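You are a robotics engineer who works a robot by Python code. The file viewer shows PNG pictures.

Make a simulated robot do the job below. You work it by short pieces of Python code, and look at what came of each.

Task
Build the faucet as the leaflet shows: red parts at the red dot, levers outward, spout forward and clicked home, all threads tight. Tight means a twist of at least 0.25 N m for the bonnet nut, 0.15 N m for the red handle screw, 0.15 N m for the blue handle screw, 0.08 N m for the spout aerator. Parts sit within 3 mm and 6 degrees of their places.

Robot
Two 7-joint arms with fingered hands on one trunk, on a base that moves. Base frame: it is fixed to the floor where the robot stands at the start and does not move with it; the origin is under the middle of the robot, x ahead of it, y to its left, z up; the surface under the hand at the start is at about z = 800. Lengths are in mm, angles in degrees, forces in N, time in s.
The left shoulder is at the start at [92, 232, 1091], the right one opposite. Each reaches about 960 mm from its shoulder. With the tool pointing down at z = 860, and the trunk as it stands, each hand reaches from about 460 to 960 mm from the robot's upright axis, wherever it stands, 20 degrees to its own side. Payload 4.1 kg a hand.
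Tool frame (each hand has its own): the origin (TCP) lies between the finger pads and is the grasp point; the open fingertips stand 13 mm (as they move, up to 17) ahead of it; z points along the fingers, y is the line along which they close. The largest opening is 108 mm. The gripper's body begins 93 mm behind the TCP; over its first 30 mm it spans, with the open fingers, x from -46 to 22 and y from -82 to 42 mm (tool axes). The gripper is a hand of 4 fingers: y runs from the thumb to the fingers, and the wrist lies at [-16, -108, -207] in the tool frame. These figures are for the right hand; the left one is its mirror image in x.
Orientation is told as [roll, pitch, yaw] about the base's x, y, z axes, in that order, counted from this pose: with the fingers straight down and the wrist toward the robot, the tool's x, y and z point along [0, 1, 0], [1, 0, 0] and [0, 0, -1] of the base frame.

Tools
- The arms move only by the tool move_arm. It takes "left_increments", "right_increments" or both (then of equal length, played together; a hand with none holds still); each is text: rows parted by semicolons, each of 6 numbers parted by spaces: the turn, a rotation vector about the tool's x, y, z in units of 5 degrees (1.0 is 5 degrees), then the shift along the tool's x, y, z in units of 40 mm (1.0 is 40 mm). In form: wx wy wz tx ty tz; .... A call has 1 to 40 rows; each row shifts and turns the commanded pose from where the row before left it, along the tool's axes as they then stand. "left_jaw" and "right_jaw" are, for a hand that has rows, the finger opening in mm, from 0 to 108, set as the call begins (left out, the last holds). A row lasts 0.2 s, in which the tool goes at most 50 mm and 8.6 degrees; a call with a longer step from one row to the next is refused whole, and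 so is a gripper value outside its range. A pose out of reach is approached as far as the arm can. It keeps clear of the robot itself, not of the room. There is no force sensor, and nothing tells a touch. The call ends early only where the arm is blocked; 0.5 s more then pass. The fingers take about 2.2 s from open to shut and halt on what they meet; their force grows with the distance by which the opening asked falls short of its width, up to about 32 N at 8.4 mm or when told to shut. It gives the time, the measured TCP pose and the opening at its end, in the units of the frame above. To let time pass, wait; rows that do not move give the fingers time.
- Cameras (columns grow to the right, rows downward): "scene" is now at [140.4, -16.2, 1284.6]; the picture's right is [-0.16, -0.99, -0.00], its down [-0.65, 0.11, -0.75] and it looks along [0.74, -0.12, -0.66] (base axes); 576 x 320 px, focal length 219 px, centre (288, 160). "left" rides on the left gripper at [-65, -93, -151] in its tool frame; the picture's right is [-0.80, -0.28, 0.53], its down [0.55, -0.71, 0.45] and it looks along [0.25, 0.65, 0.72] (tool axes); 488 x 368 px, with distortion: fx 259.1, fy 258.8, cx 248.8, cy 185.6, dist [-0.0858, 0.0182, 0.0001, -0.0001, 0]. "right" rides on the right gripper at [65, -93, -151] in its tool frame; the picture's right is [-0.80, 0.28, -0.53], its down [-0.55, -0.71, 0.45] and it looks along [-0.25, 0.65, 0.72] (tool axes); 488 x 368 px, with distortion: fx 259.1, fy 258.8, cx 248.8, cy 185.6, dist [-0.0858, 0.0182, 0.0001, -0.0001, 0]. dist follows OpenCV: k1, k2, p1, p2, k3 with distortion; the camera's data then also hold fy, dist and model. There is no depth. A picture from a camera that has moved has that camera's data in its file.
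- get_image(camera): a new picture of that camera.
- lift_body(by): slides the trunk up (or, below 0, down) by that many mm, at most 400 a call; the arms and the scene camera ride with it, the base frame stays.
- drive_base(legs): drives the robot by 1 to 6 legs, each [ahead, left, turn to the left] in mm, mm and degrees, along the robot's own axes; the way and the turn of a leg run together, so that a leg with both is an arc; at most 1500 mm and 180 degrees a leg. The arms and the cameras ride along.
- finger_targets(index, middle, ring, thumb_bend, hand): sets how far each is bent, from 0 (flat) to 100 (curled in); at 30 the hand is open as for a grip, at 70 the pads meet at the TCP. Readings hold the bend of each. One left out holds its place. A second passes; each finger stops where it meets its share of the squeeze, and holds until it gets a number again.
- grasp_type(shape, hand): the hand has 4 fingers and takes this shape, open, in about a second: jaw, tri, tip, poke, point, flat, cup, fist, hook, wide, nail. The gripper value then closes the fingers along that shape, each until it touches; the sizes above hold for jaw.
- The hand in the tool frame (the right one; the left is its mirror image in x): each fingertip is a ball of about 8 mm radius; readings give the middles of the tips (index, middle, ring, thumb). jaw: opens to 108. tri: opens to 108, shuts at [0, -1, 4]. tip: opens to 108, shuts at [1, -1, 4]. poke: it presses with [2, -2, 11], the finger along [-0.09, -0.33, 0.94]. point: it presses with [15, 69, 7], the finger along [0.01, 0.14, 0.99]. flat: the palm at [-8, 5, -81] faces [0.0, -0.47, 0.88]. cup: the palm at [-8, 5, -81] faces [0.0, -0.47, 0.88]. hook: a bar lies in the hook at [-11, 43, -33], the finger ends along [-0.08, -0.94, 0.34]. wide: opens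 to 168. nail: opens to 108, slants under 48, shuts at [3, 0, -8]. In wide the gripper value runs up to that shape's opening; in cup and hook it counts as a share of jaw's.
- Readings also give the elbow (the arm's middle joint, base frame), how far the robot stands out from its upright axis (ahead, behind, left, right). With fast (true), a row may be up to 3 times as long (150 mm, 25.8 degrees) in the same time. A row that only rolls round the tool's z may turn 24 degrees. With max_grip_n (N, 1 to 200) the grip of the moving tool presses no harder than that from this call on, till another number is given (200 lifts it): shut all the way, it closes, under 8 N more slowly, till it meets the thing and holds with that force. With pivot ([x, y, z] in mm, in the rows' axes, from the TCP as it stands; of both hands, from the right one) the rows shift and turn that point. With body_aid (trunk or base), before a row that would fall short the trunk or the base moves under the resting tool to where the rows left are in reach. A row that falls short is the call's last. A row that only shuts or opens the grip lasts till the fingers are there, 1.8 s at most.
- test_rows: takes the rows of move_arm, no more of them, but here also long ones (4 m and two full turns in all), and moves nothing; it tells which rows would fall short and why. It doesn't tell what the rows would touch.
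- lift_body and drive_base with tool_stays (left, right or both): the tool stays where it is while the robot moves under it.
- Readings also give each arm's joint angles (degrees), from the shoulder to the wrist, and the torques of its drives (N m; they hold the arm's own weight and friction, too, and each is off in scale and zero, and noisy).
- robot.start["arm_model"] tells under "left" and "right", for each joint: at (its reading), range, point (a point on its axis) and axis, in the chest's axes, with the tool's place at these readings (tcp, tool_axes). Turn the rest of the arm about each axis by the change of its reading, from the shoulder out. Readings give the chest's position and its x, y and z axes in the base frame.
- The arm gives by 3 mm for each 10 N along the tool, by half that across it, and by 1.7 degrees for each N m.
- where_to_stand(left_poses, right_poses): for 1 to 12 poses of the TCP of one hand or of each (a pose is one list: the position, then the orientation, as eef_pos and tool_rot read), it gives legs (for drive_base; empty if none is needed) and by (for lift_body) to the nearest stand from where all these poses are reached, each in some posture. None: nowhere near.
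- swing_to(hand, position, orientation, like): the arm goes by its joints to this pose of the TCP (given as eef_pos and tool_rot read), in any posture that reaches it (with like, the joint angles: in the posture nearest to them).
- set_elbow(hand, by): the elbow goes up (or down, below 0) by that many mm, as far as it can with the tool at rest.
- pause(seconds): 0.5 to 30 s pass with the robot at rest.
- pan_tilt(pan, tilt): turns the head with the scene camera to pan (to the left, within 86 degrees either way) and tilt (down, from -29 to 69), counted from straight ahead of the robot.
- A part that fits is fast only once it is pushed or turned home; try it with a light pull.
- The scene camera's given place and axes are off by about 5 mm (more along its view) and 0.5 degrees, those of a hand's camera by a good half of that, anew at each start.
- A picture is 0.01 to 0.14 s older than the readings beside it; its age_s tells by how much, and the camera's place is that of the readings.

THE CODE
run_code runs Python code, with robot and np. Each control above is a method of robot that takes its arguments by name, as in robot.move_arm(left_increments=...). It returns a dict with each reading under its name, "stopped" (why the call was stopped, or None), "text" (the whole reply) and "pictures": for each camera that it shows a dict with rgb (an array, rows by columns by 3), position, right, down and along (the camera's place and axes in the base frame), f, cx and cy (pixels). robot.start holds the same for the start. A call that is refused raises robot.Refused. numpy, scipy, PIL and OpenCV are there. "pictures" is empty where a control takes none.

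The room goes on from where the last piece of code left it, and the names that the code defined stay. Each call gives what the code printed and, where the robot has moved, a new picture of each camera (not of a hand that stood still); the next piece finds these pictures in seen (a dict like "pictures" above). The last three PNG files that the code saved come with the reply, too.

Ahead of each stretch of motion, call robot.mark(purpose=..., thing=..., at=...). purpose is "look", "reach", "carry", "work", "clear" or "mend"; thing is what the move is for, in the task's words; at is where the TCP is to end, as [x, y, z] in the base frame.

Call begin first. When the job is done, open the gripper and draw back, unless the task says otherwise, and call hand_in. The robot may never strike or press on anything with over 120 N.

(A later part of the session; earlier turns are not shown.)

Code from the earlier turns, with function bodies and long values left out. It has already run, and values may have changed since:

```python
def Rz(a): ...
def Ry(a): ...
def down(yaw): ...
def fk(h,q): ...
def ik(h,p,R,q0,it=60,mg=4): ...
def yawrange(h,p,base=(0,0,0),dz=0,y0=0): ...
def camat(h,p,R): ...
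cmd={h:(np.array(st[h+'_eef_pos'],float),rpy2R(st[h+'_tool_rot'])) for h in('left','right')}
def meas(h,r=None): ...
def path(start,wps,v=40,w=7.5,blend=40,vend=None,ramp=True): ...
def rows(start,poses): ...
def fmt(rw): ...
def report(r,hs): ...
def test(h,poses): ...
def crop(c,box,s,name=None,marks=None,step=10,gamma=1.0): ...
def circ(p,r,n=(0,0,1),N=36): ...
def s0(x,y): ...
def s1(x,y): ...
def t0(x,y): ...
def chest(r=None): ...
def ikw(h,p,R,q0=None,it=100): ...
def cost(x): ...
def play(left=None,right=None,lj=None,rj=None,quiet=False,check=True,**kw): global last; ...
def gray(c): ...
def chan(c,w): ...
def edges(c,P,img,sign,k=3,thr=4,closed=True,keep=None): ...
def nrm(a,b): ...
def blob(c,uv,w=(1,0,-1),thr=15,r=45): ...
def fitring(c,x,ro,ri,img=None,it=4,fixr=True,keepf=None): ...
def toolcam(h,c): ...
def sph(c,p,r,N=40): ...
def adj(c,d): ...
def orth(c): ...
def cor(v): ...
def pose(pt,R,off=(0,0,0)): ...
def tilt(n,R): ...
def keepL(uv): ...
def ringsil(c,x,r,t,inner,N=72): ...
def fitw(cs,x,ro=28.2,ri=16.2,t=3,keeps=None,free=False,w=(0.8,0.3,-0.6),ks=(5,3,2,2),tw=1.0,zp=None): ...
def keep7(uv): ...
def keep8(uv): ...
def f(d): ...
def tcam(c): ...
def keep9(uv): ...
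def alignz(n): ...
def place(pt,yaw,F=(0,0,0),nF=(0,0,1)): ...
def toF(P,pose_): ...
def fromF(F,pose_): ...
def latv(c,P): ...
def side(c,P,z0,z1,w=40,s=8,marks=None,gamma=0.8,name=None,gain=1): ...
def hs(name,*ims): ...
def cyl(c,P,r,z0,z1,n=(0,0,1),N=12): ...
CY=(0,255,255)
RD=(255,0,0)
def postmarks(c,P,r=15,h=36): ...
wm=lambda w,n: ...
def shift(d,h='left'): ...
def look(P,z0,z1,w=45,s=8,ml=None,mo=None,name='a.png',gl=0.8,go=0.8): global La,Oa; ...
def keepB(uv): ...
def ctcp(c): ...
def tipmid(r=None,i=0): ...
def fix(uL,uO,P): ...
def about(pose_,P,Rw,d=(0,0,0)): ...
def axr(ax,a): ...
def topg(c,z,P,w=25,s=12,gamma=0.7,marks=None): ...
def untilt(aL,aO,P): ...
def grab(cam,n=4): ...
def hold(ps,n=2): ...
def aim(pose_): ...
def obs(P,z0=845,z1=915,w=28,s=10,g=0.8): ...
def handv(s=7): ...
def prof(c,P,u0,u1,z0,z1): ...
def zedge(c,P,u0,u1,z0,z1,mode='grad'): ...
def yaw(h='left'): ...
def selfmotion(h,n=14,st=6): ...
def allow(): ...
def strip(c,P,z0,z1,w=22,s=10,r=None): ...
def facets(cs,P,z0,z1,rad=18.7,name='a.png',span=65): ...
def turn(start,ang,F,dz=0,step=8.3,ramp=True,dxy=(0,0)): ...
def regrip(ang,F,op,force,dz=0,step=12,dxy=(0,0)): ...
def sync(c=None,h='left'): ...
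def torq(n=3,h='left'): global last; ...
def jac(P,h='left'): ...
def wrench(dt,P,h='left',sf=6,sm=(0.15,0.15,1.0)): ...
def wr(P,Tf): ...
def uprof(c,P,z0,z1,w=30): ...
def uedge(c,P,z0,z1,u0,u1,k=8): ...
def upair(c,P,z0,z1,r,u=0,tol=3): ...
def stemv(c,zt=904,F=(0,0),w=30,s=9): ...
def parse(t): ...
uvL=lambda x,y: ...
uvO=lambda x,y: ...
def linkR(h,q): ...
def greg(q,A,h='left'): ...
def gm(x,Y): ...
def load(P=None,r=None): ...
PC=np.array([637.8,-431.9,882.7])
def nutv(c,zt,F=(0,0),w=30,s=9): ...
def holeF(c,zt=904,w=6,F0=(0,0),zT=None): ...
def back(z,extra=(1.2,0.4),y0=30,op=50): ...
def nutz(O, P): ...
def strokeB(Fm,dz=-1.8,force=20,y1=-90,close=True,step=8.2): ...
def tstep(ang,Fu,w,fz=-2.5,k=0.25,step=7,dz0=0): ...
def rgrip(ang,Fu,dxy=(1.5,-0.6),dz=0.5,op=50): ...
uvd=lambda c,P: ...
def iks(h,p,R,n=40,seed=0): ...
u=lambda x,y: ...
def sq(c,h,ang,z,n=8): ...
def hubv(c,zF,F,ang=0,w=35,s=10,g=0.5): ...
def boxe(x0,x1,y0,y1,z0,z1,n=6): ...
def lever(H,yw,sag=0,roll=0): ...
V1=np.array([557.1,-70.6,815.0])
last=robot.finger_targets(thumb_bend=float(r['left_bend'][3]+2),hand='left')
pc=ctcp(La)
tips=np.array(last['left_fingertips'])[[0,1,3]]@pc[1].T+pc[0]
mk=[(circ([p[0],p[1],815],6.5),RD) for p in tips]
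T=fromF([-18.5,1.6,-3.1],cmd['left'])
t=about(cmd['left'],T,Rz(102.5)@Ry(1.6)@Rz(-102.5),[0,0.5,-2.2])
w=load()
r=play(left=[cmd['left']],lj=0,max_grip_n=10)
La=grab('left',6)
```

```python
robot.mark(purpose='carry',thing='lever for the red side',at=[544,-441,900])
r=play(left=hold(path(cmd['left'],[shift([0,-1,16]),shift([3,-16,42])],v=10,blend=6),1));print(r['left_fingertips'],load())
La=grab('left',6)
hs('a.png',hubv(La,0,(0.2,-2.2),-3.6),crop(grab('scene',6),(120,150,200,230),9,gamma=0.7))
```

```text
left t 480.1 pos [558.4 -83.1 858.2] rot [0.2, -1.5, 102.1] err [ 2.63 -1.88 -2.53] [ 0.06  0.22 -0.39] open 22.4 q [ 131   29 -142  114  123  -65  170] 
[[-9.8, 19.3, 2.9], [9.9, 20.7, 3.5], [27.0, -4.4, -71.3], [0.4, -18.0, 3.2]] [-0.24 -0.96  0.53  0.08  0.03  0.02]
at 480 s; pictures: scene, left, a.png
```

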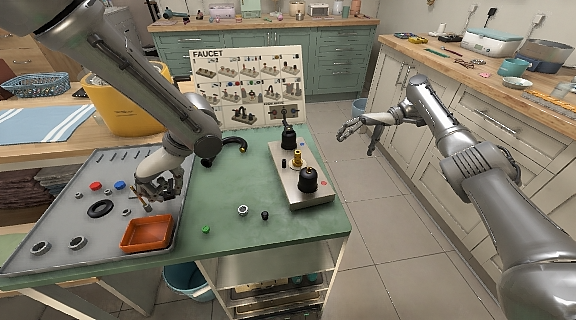

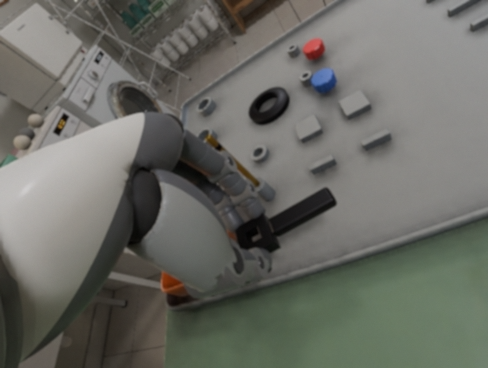

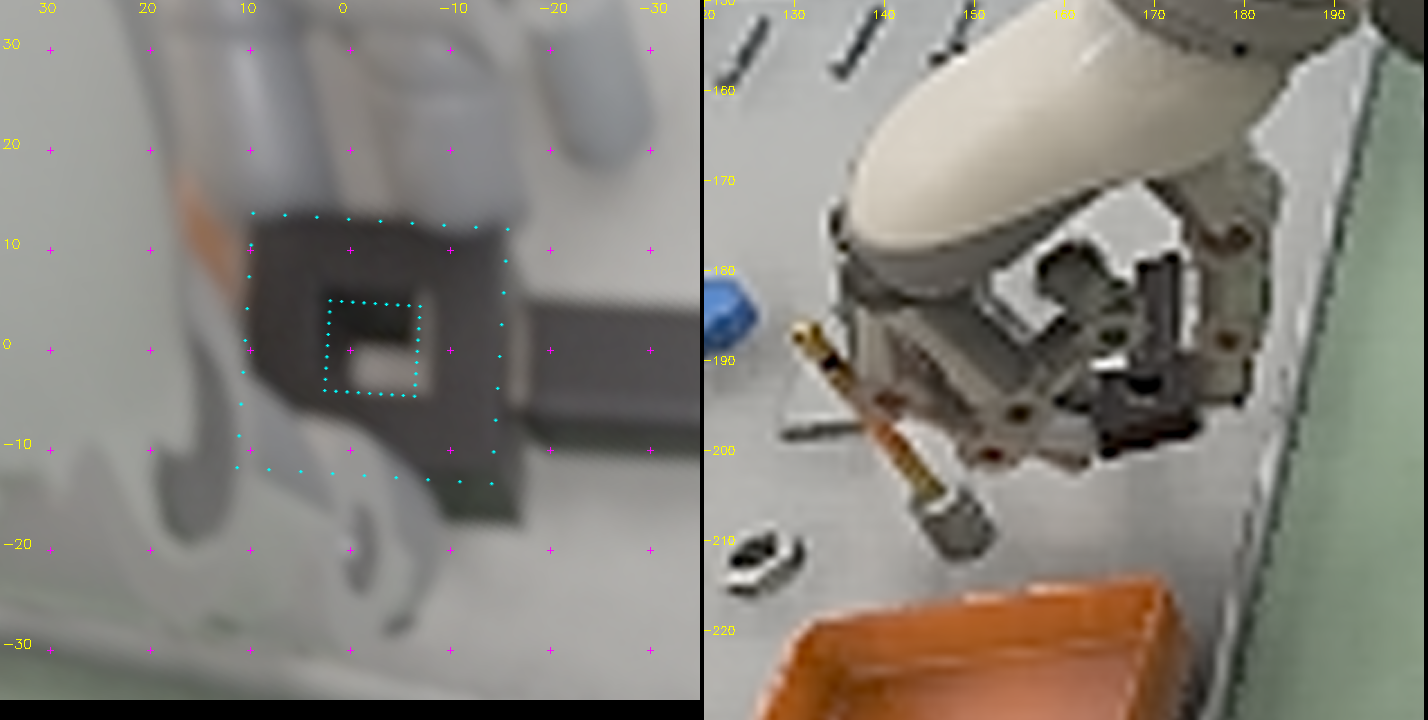

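```python
Fl=np.array([0.6,-2.4,0]);al=-93.0
sync(La)
PR=np.array([544.6,-440.6,869.5])
tgt=place([PR[0],PR[1],941],-174-al,F=Fl)
wps=[(np.array([585,-150,940.]),down(65)),(np.array([585,-330,960.]),down(-35)),(tgt[0]+[0,15,12],down(-77)),tgt]
r=play(left=hold(path(cmd['left'],wps,v=36,w=7.8,blend=45),1));print(r['left_elbow'],load(),r['left_fingertips'],allow())
La=grab('left',8);Oa=grab('right',8)
pc=ctcp(La);H=fromF(Fl+[0,0,-5],pc);print(H)
M=lever(H,-174,0)
hs('a.png',side(La,PR,850,960,30,7,None,0.55),side(Oa,PR+[-20,-2,0],850,960,55,7,[(M,CY)],0.7))
hs('b.png',crop(La,(225,195,345,285),7,marks=[(M,CY)],gamma=0.45,step=10),topg(La,904,PR,20,14,gamma=0.55,marks=[(sq(PR,4.5,6,904),CY),(circ([PR[0],PR[1],891.5],7),RD)]))
```

```text
left t 486.0 pos [ 544.9 -439.4  942.1] rot [-0.3, -0.2, -81.1] err [-1.98  0.23  1.1 ] [-0.24  0.27 -0.1 ] open 22.5 q [ 118   36 -102  109  110  -25    8] 
[420.1, -35.8, 1287.1] [ 0.93 -0.01  0.9  -0.05 -0.    0.09] [[-9.8, 19.3, 2.9], [8.3, 19.4, 3.6], [27.0, -4.4, -71.3], [0.8, -18.0, 2.6]] ["left joints allow a turn about the tool's z of: [170.0, -10.0]"]
[ 543.35 -439.42  937.37]
at 486 s; pictures: scene, left, a.png, b.png
```

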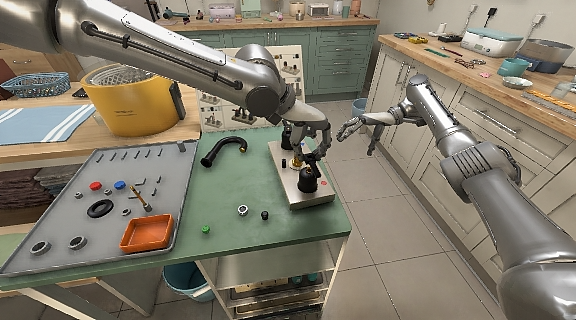

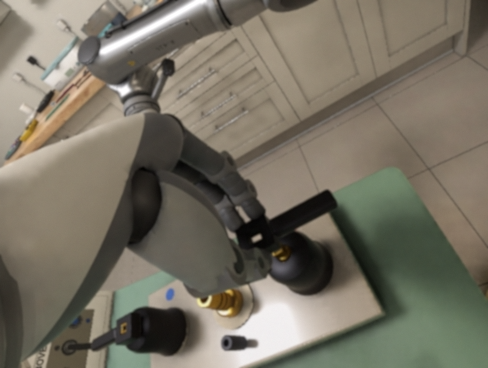

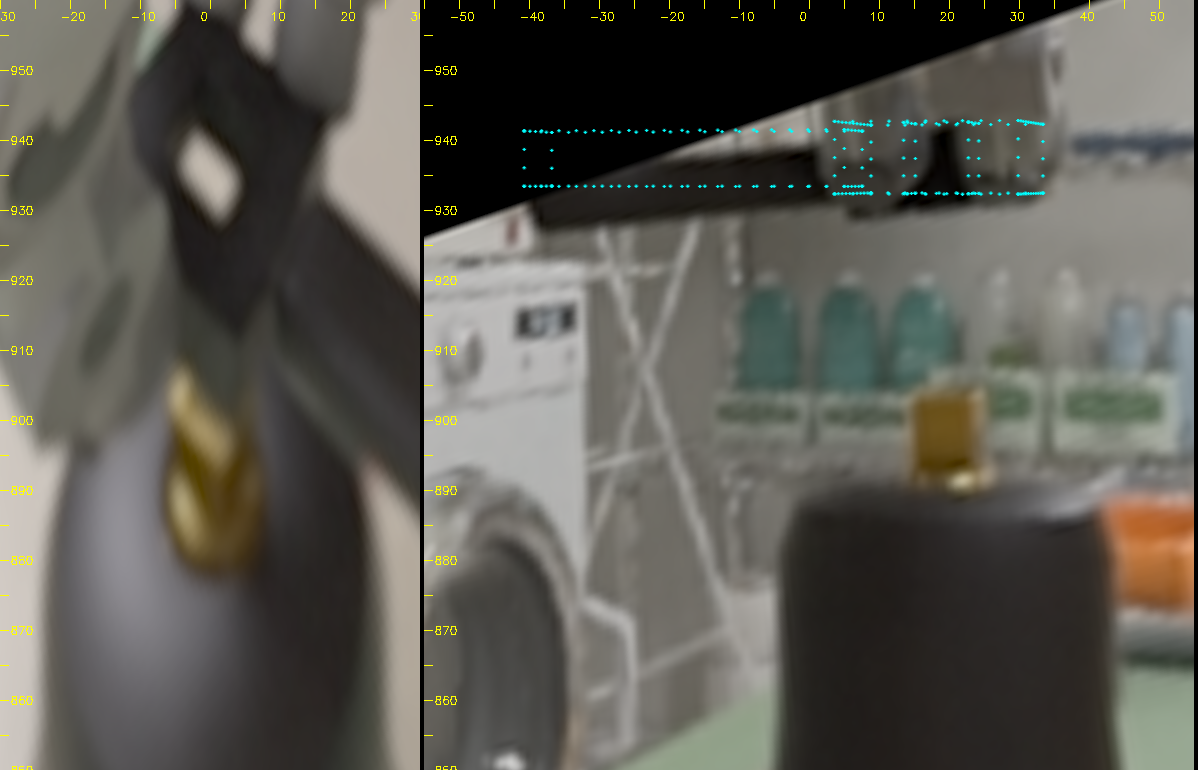

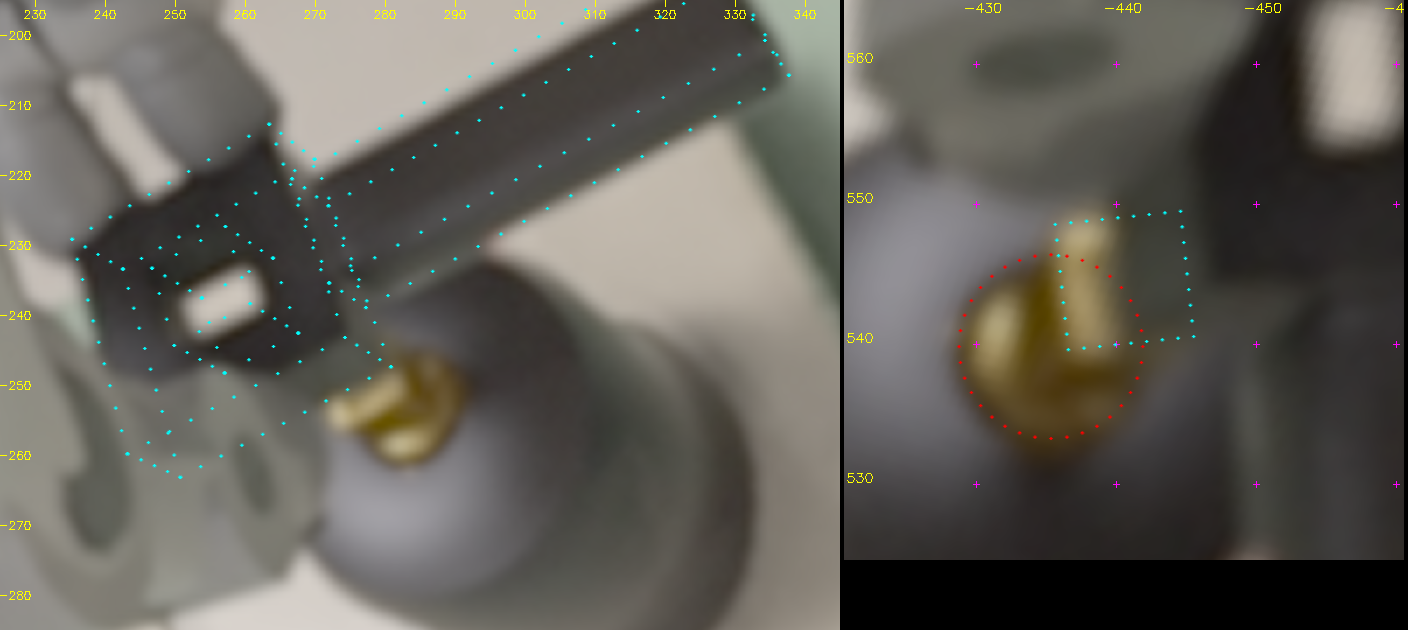

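```python
H=fromF([1.2,-1.6,-6.3],pc);print(H)
M=lever(H,-174,5.5)
print('O stem',upair(Oa,PR,896,902,5,0,2))
hs('a.png',side(Oa,PR,895,950,65,9,[(M,CY)],0.7))
hs('b.png',crop(La,(225,180,345,275),9.5,marks=[(M,CY)],gamma=0.45,step=10))
print(latv(La,PR)[0],latv(Oa,PR)[0],(H-PR)@latv(La,PR)[0],(H-PR)@latv(Oa,PR)[0])
print('L stem',upair(La,PR,886,891,6.8,0,2),'window',upair(La,PR,933,937,4.3,0,2),'bell',upair(La,PR,865,875,23.3,0,2))
```

```text
[ 544.23 -439.89  936.07]
O stem (-4.8, 3.6, -0.6)
[-0.74 -0.67  0.  ] [0.96 0.27 0.  ] -0.19739294822155815 -0.16839969882751357
L stem (-5.2, 6.8, 0.8) window (-3.3, 3.2, -0.05) bell (-24.1, 25.2, 0.55)
at 486 s; pictures: a.png, b.png
```

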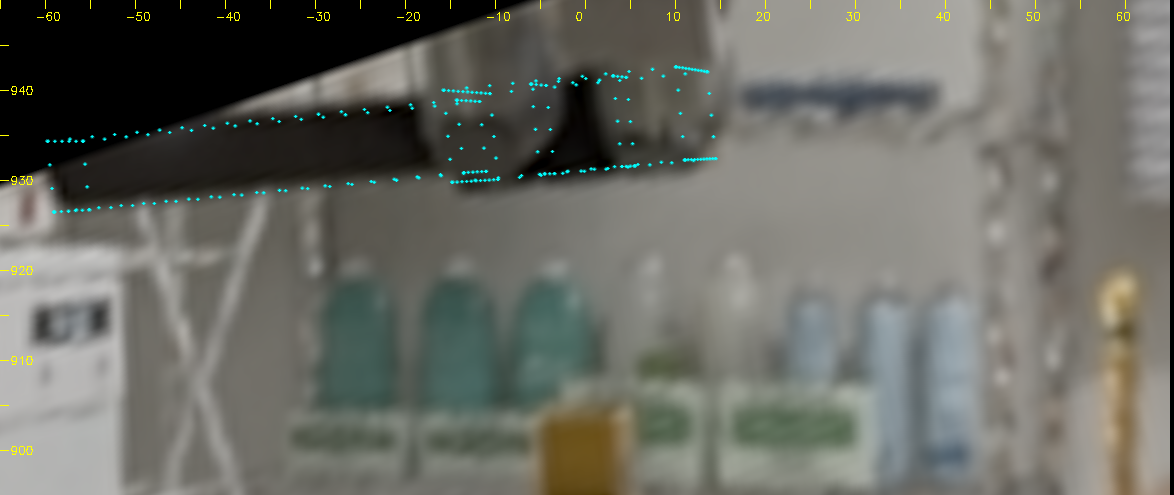

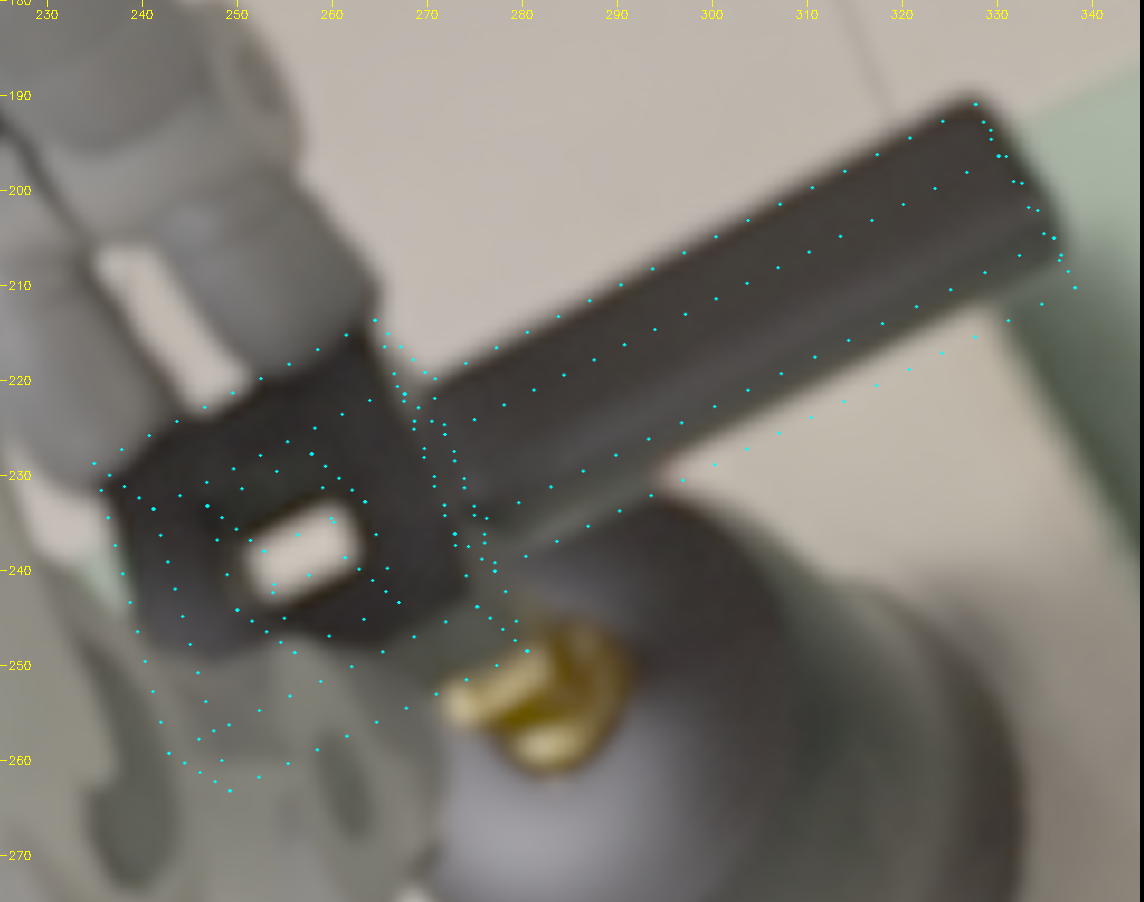

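```python
FH=np.array([1.2,-1.6,-6.3]);Hc=fromF(FH,cmd['left'])
d=fix(-0.8,-0.4,PR);print(d)
Rw=Rz(-174.5)@Ry(-5.5)@Rz(174)
t=about(cmd['left'],Hc,Rw,d+[0,0,-23.5])
r=play(left=hold(path(cmd['left'],[(t[0]+[0,0,7],t[1]),t],v=8,w=2.5,blend=3),1));print(load(),r['left_fingertips'])
La=grab('left',8);Oa=grab('right',8)
pc=ctcp(La);H=fromF(FH,pc);print(H)
M=lever([PR[0]+0.2,PR[1],912],-174,0)
hs('a.png',side(Oa,PR,875,935,65,9,[(M,CY)],0.7))
hs('b.png',side(La,PR,850,935,30,9,None,0.5),crop(La,(225,210,300,285),10,gamma=0.45,step=5))
```

```text
[ 1.09 -2.41  0.  ]
left t 487.9 pos [ 545.9 -441.8  919.7] rot [-5.5, 0.1, -81.6] err [-2.67  0.19  2.38] [-0.19 -0.02 -0.09] open 22.8 q [112  35 -98 105 116 -30   2] 
[-0.32  0.86  1.5  -0.06 -0.02 -0.01] [[-9.8, 19.3, 2.9], [8.4, 18.9, 4.1], [27.0, -4.4, -71.3], [0.8, -18.0, 2.6]]
[ 544.57 -441.43  911.71]
at 488 s; pictures: scene, left, a.png, b.png
```

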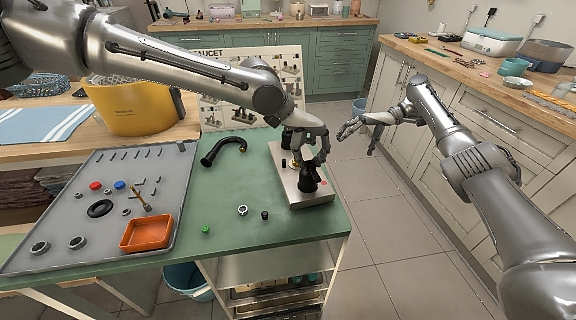

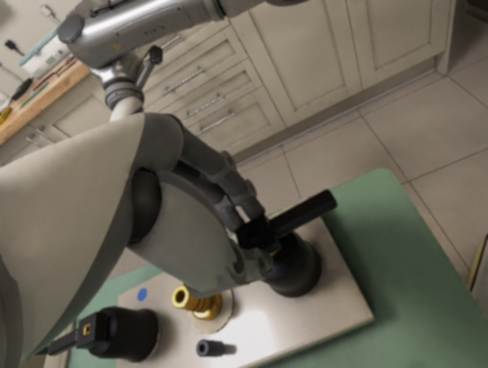

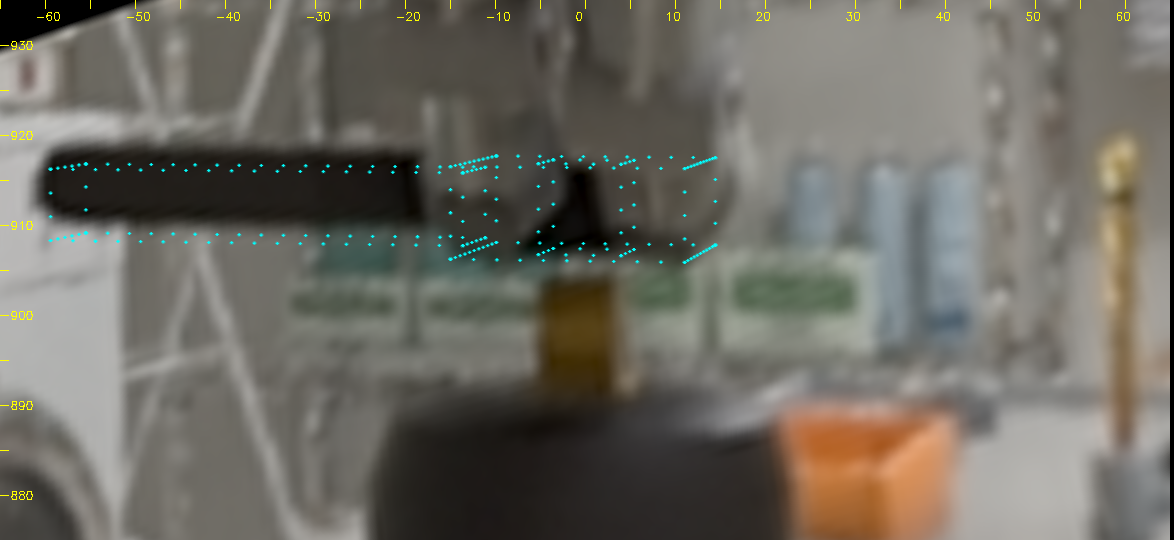

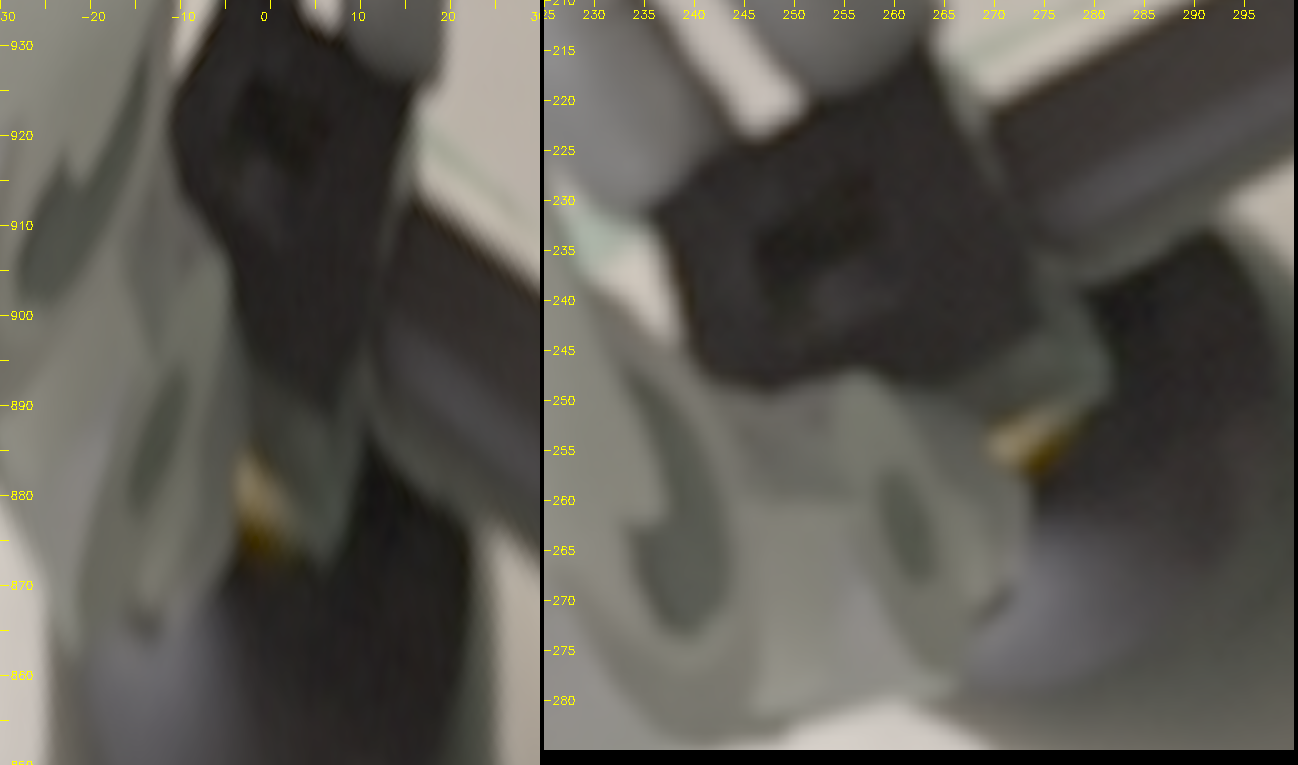

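```python
def bellm(c,P):
    return np.r_[circ([P[0],P[1],891.5],7),circ([P[0],P[1],838.5],27.3,N=60),circ([P[0],P[1],836.5],28.2,N=60)]
M=lever(H,-174,0)
hs('a.png',crop(La,(228,200,335,305),10,marks=[(M,CY),(bellm(La,PR),RD),(circ([PC[0],PC[1],882.7],9.5),RD)],gamma=0.45,step=10))
hs('b.png',topg(La,882.7,PC,25,10,gamma=0.7,marks=[(circ([PC[0],PC[1],882.7],9.5),RD),(circ([PC[0],PC[1],882.7],5),RD)]),topg(La,837,PR,40,9,gamma=0.5,marks=[(circ([PR[0],PR[1],837],28),RD)]))
```

```text
at 488 s; pictures: a.png, b.png
```

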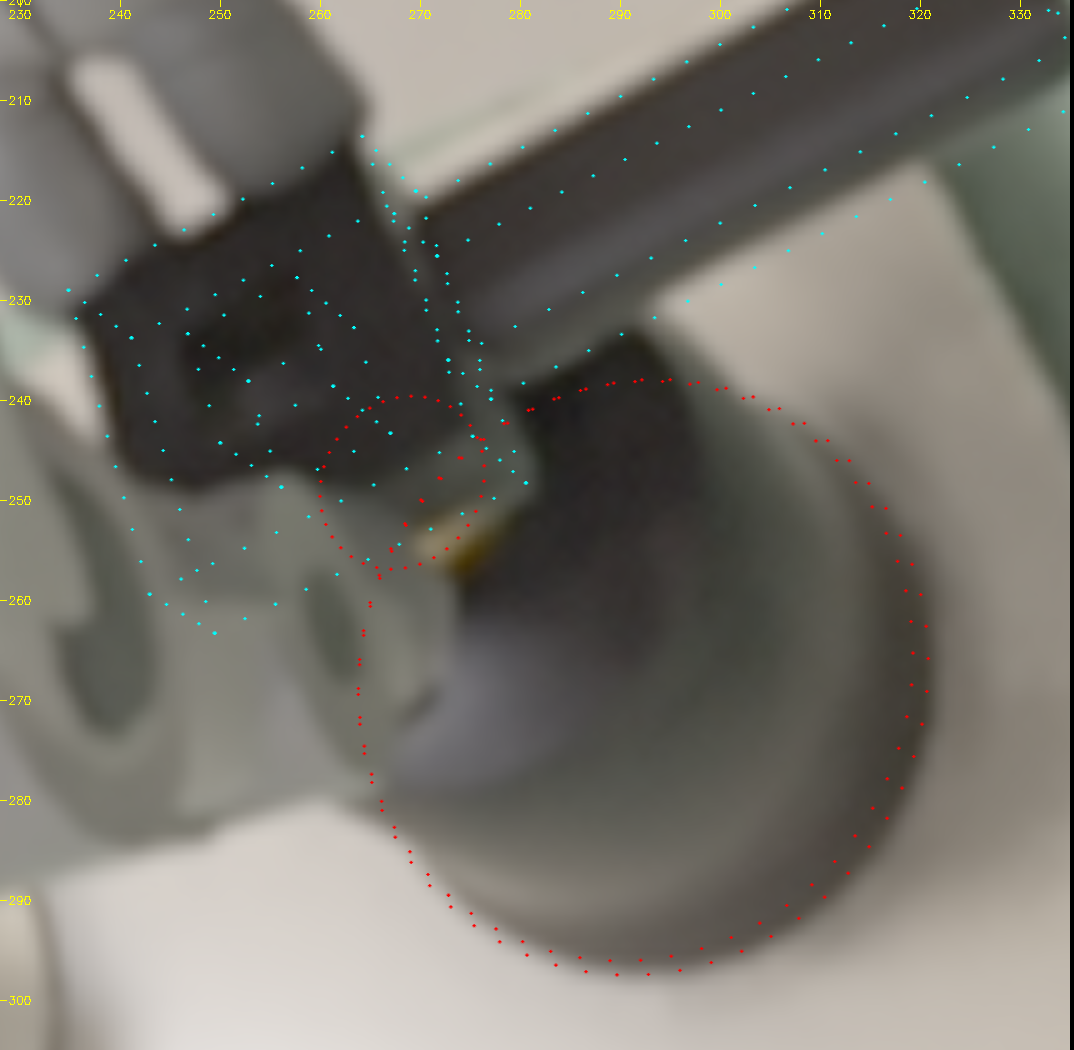

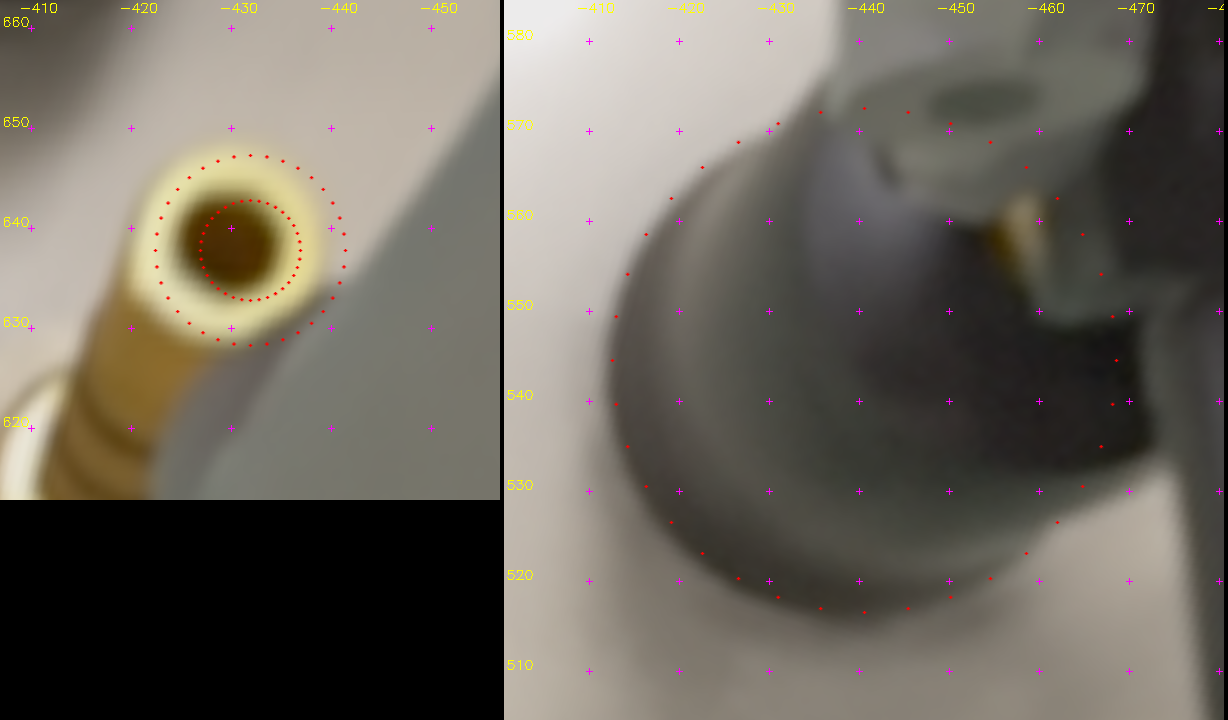

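```python
d=np.array([0.3,0.6,0])
r=play(left=hold(path(cmd['left'],[shift(d+[0,0,-1.5]),shift(d+[0,0,-7])],v=2,ramp=False,blend=0.5),1));print(load(),r['left_fingertips'])
La=grab('left',8);Oa=grab('right',8)
M=lever([PR[0],PR[1],906],-174,0)
hs('a.png',side(Oa,PR,875,935,65,9,[(M,CY)],0.7))
hs('b.png',side(La,PR,850,935,30,9,None,0.5),crop(La,(225,210,300,285),10,gamma=0.45,step=5))
```

```text
left t 489.4 pos [ 548.  -440.2  914.5] rot [-5.5, 0.1, -81.6] err [-0.87  1.19  4.18] [-0.19 -0.02 -0.09] open 23.0 q [111  35 -98 105 116 -30   2] 
[-1.1   0.37 -4.2  -0.11  0.15 -0.09] [[-9.8, 19.3, 2.9], [9.7, 20.1, 4.0], [27.0, -4.4, -71.3], [0.8, -18.0, 2.6]]
at 489 s; pictures: scene, left, a.png, b.png
```

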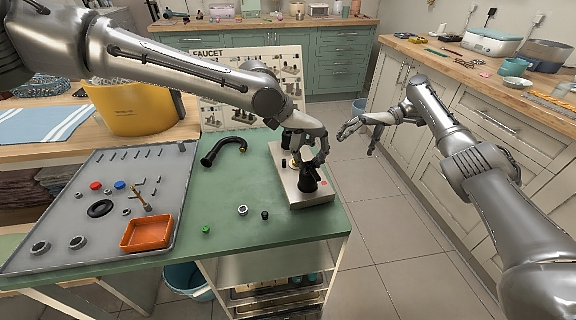

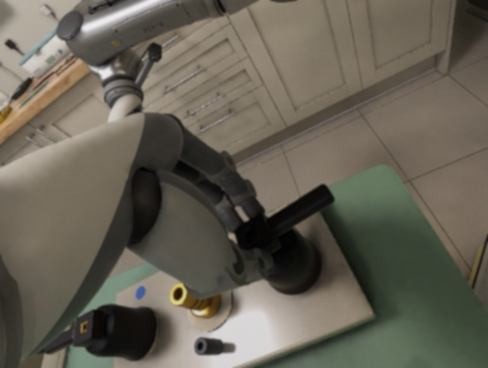

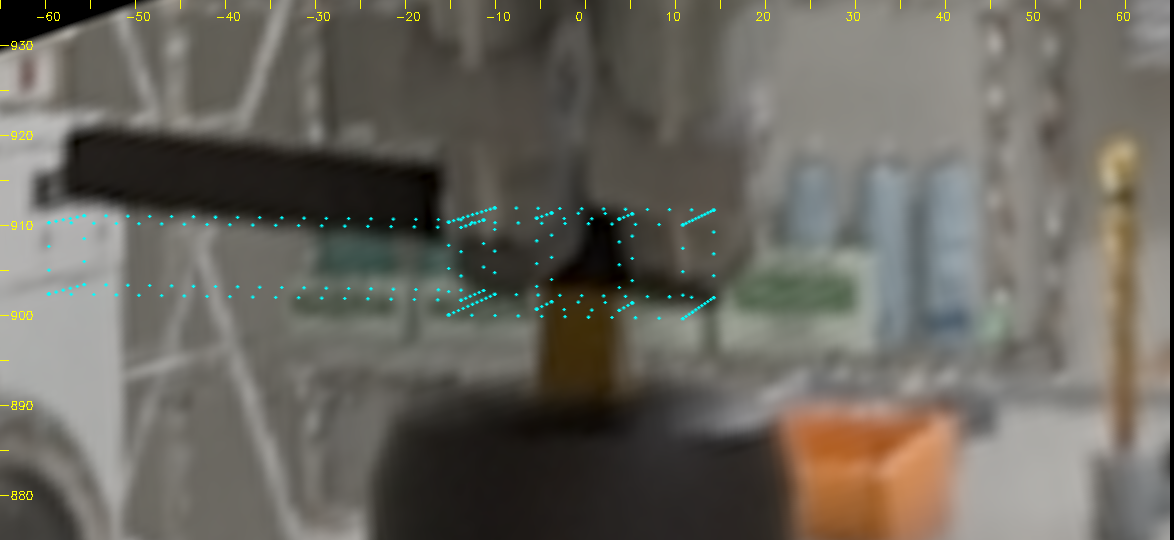

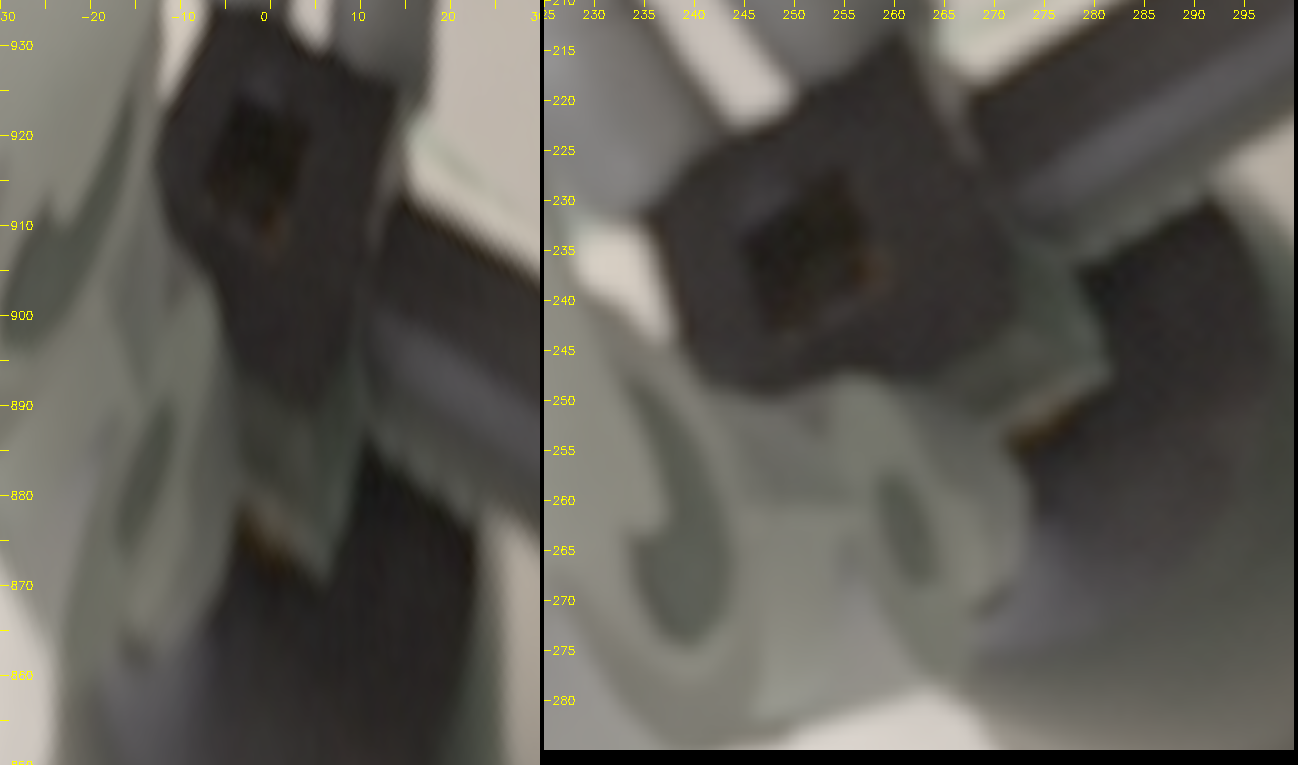

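```python
robot.mark(purpose='mend',thing='lever for the red side: slide its hole onto the stem',at=[545,-441,912])
Hb=fromF(FH+[0,0,-4],cmd['left'])
t1=shift([-1.0,-0.2,0.9])
t2=about(cmd['left'],Hb,Rz(-174)@Ry(2.5)@Rz(174),[-1.7,-0.4,0.7])
t3=about(cmd['left'],Hb,Rz(-174)@Ry(5.0)@Rz(174),[-1.7,-0.4,0.2])
r=play(left=hold([t1,t2,t3],1));print(load(),r['left_fingertips'])
La=grab('left',8);Oa=grab('right',8)
M=lever([PR[0],PR[1],908],-174,0)
hs('a.png',side(Oa,PR,875,935,65,9,[(M,CY)],0.7))
hs('b.png',side(La,PR,850,935,30,9,None,0.5),crop(La,(225,210,300,285),10,gamma=0.45,step=5))
```

```text
left t 490.7 pos [ 545.2 -440.8  913.3] rot [-0.6, 0.0, -81.6] err [-1.09  1.09  2.59] [-0.08  0.09 -0.1 ] open 23.8 q [ 117   34 -106  110  108  -21    9] 
[-0.53  0.13  2.48  0.04  0.01  0.09] [[-9.4, 19.2, 3.8], [9.8, 19.6, 4.1], [27.0, -4.4, -71.3], [0.6, -20.0, 2.8]]
at 491 s; pictures: scene, left, a.png, b.png
```

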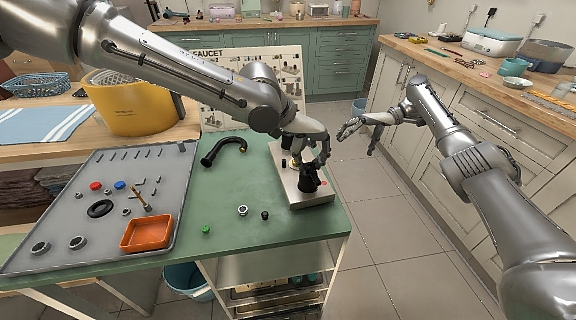

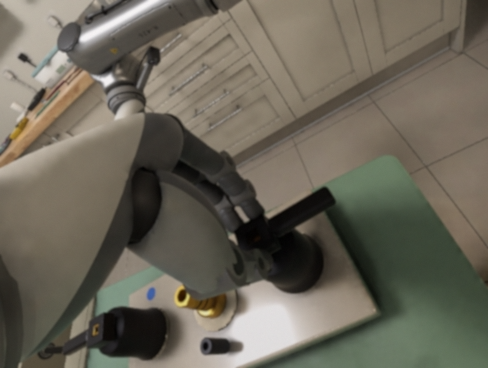

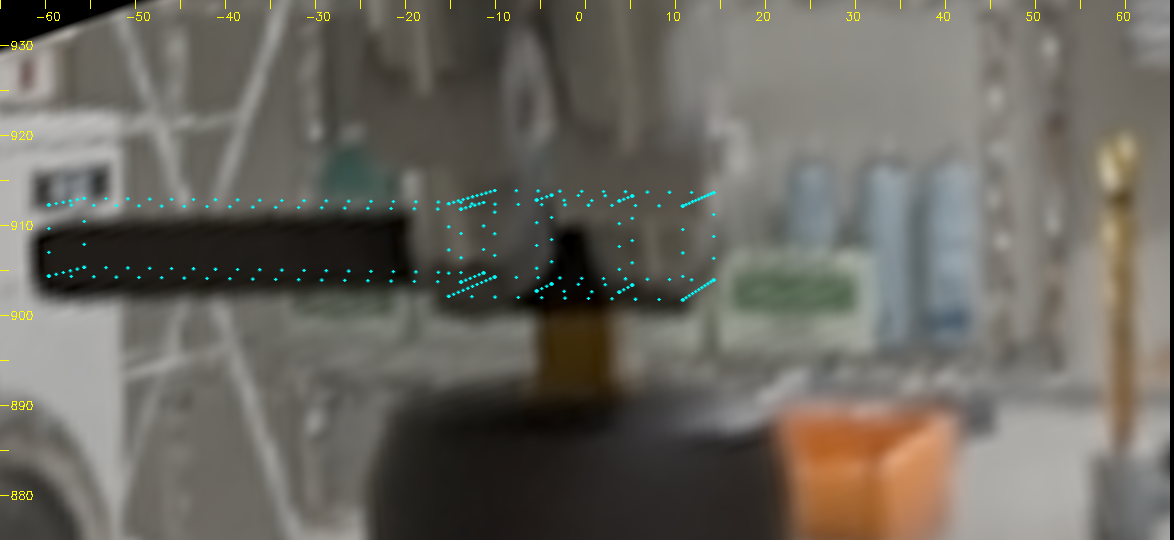

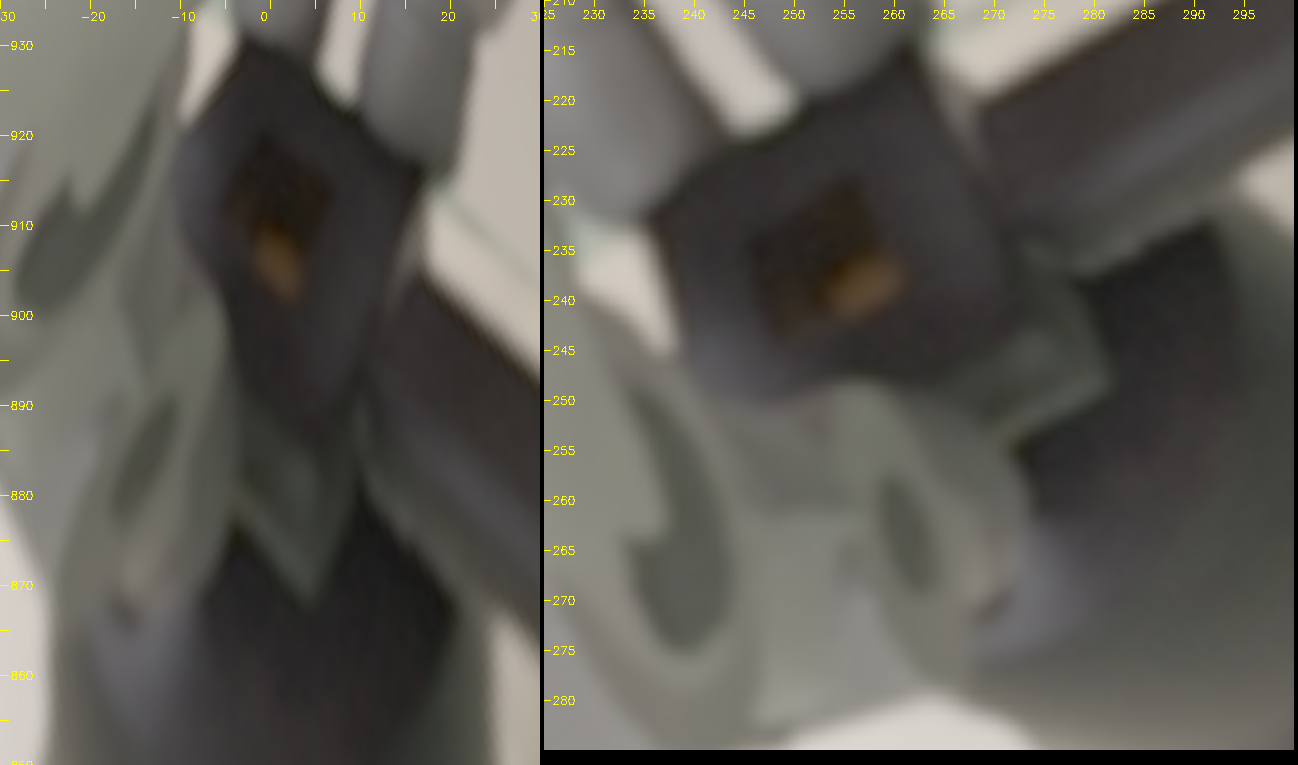

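```python
robot.mark(purpose='work',thing='lever for the red side: press home',at=[545,-441,905])
Hc=fromF(FH,cmd['left'])
t1=about(cmd['left'],Hc,Rz(-174)@Ry(-1.2)@Rz(174),[0.4,0.1,-2]);t2=(t1[0]+[0,0,-7],t1[1])
r=play(left=hold(path(cmd['left'],[t1,t2],v=2.5,w=1.2,ramp=False,blend=0.5),1));w=load();print(w,r['left_fingertips'])
if w[2]>-3 and np.hypot(w[0],w[1])<4:
    r=play(left=hold([shift([0,0,-1.5])],1));w=load();print(w,r['left_fingertips'])
La=grab('left',8);Oa=grab('right',8)
M=lever([PR[0],PR[1],899.5],-174,0)
hs('a.png',side(Oa,PR,865,925,65,9,[(M,CY)],0.7))
hs('b.png',side(La,PR,850,935,30,9,None,0.5),crop(La,(225,210,300,285),10,gamma=0.45,step=5))
```

```text
left t 492.2 pos [ 545.6 -439.7  904.5] rot [-2.0, 0.0, -81.5] err [-1.22  2.07  2.83] [-0.17  0.28  0.  ] open 23.8 q [ 115   34 -104  108  109  -23    8] 
[-0.81  0.91  0.07 -0.08  0.02  0.04] [[-9.4, 19.2, 3.8], [9.8, 19.6, 4.1], [27.0, -4.4, -71.3], [1.0, -17.5, 2.7]]
left t 493.1 pos [ 544.9 -440.9  903.1] rot [-2.0, -0.1, -81.5] err [-1.92  0.87  2.93] [-0.26  0.27  0.  ] open 24.0 q [ 115   34 -104  109  109  -22    8] 
[-1.88  1.75 -4.9  -0.26  0.12 -0.1 ] [[-9.4, 19.2, 3.8], [9.8, 18.8, 3.0], [27.0, -4.4, -71.3], [1.0, -17.5, 2.7]]
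at 493 s; pictures: scene, left, a.png, b.png
```

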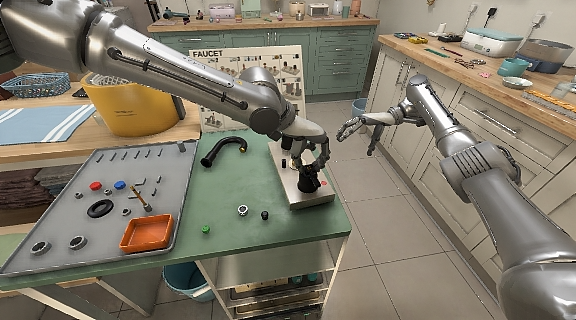

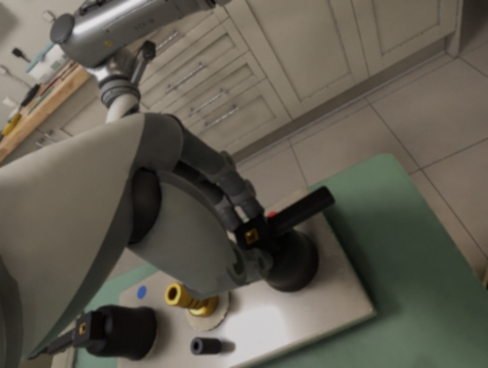

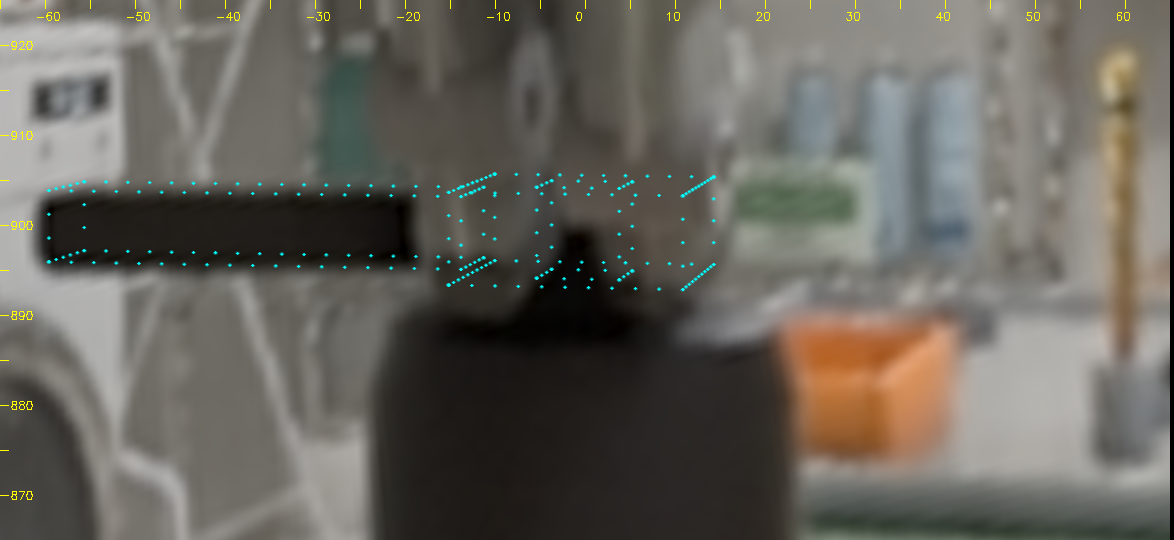

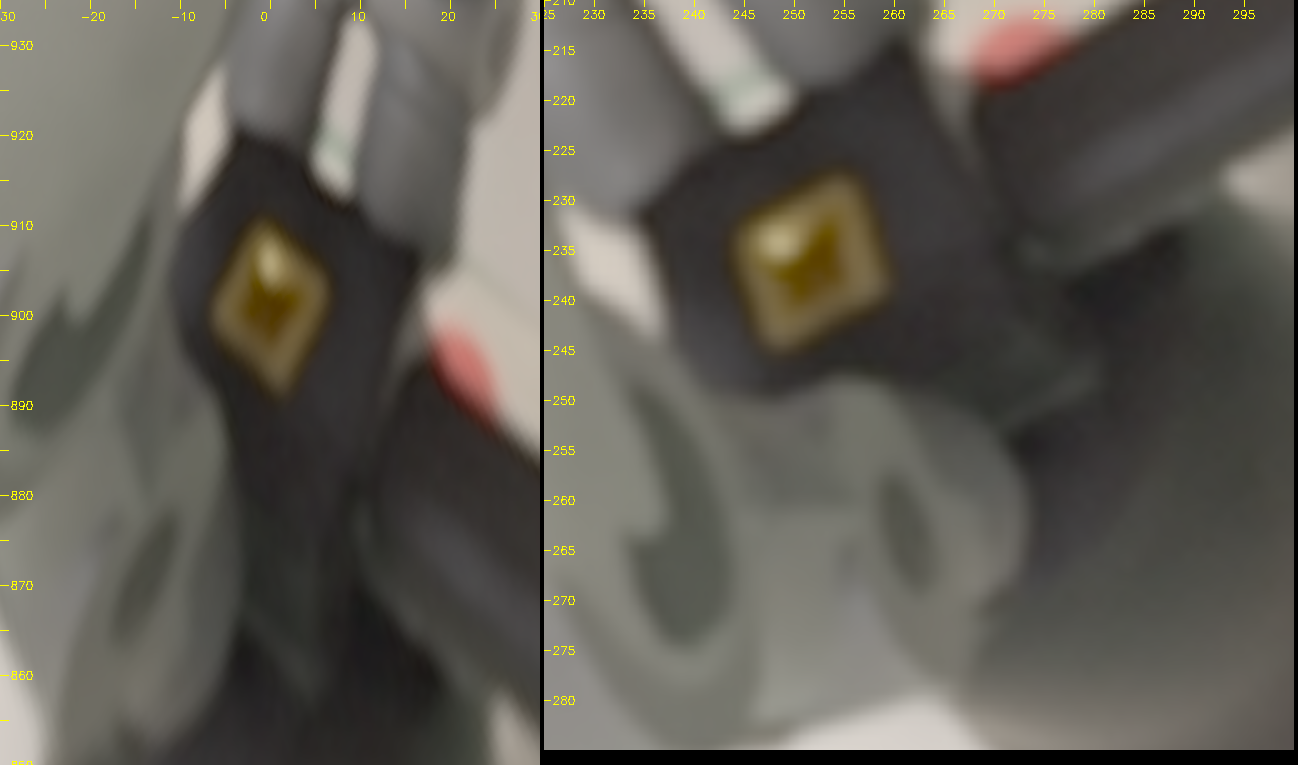

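```python
robot.mark(purpose='clear',thing='lever for the red side',at=[545,-441,950])
r=play(left=hold([shift([0,0,1.5])],2),lj=42);print(load())
La=grab('left');sync(La)
SR=np.array([658.8,152.4,825.])
wps=[shift([0,0,50]),(np.array([610,-200,965.]),down(-45)),(np.array([650,90,945.]),down(-12)),(np.array([SR[0],SR[1],900.]),down(-5)),(np.array([SR[0],SR[1],858.]),down(-5))]
robot.mark(purpose='reach',thing='red handle screw',at=[659,152,823])
r=play(left=hold(path(cmd['left'],wps,v=45,w=8.2,blend=35),1));print(r['left_elbow'])
La=grab('left',8);S=grab('scene',8)
hs('a.png',topg(La,825,SR,30,10,gamma=0.8,marks=[(circ(SR,13.5),CY)]),side(La,SR,785,850,30,10,None,0.8))
hs('b.png',crop(S,(80,170,140,205),14),crop(La,(330,200,420,290),6))
```

```text
left t 494.2 pos [ 544.8 -441.3  902.6] rot [-2.1, 0.2, -81.7] err [-2.02  0.47  0.93] [ 0.02  0.41 -0.2 ] open 40.6 q [ 115   34 -104  108  109  -22    8] 
[ 0.18  0.34  0.36 -0.    0.06 -0.05]
left t 498.9 pos [661.2 150.  861. ] rot [-0.1, 0.0, -5.5] err [ 2.4 -2.4  3. ] [-0.1   0.01 -0.5 ] open 42.6 q [ 100   88 -121  109   69  -28   51] 
[244.4, 259.2, 1206.6]
at 499 s; pictures: scene, left, a.png, b.png
```

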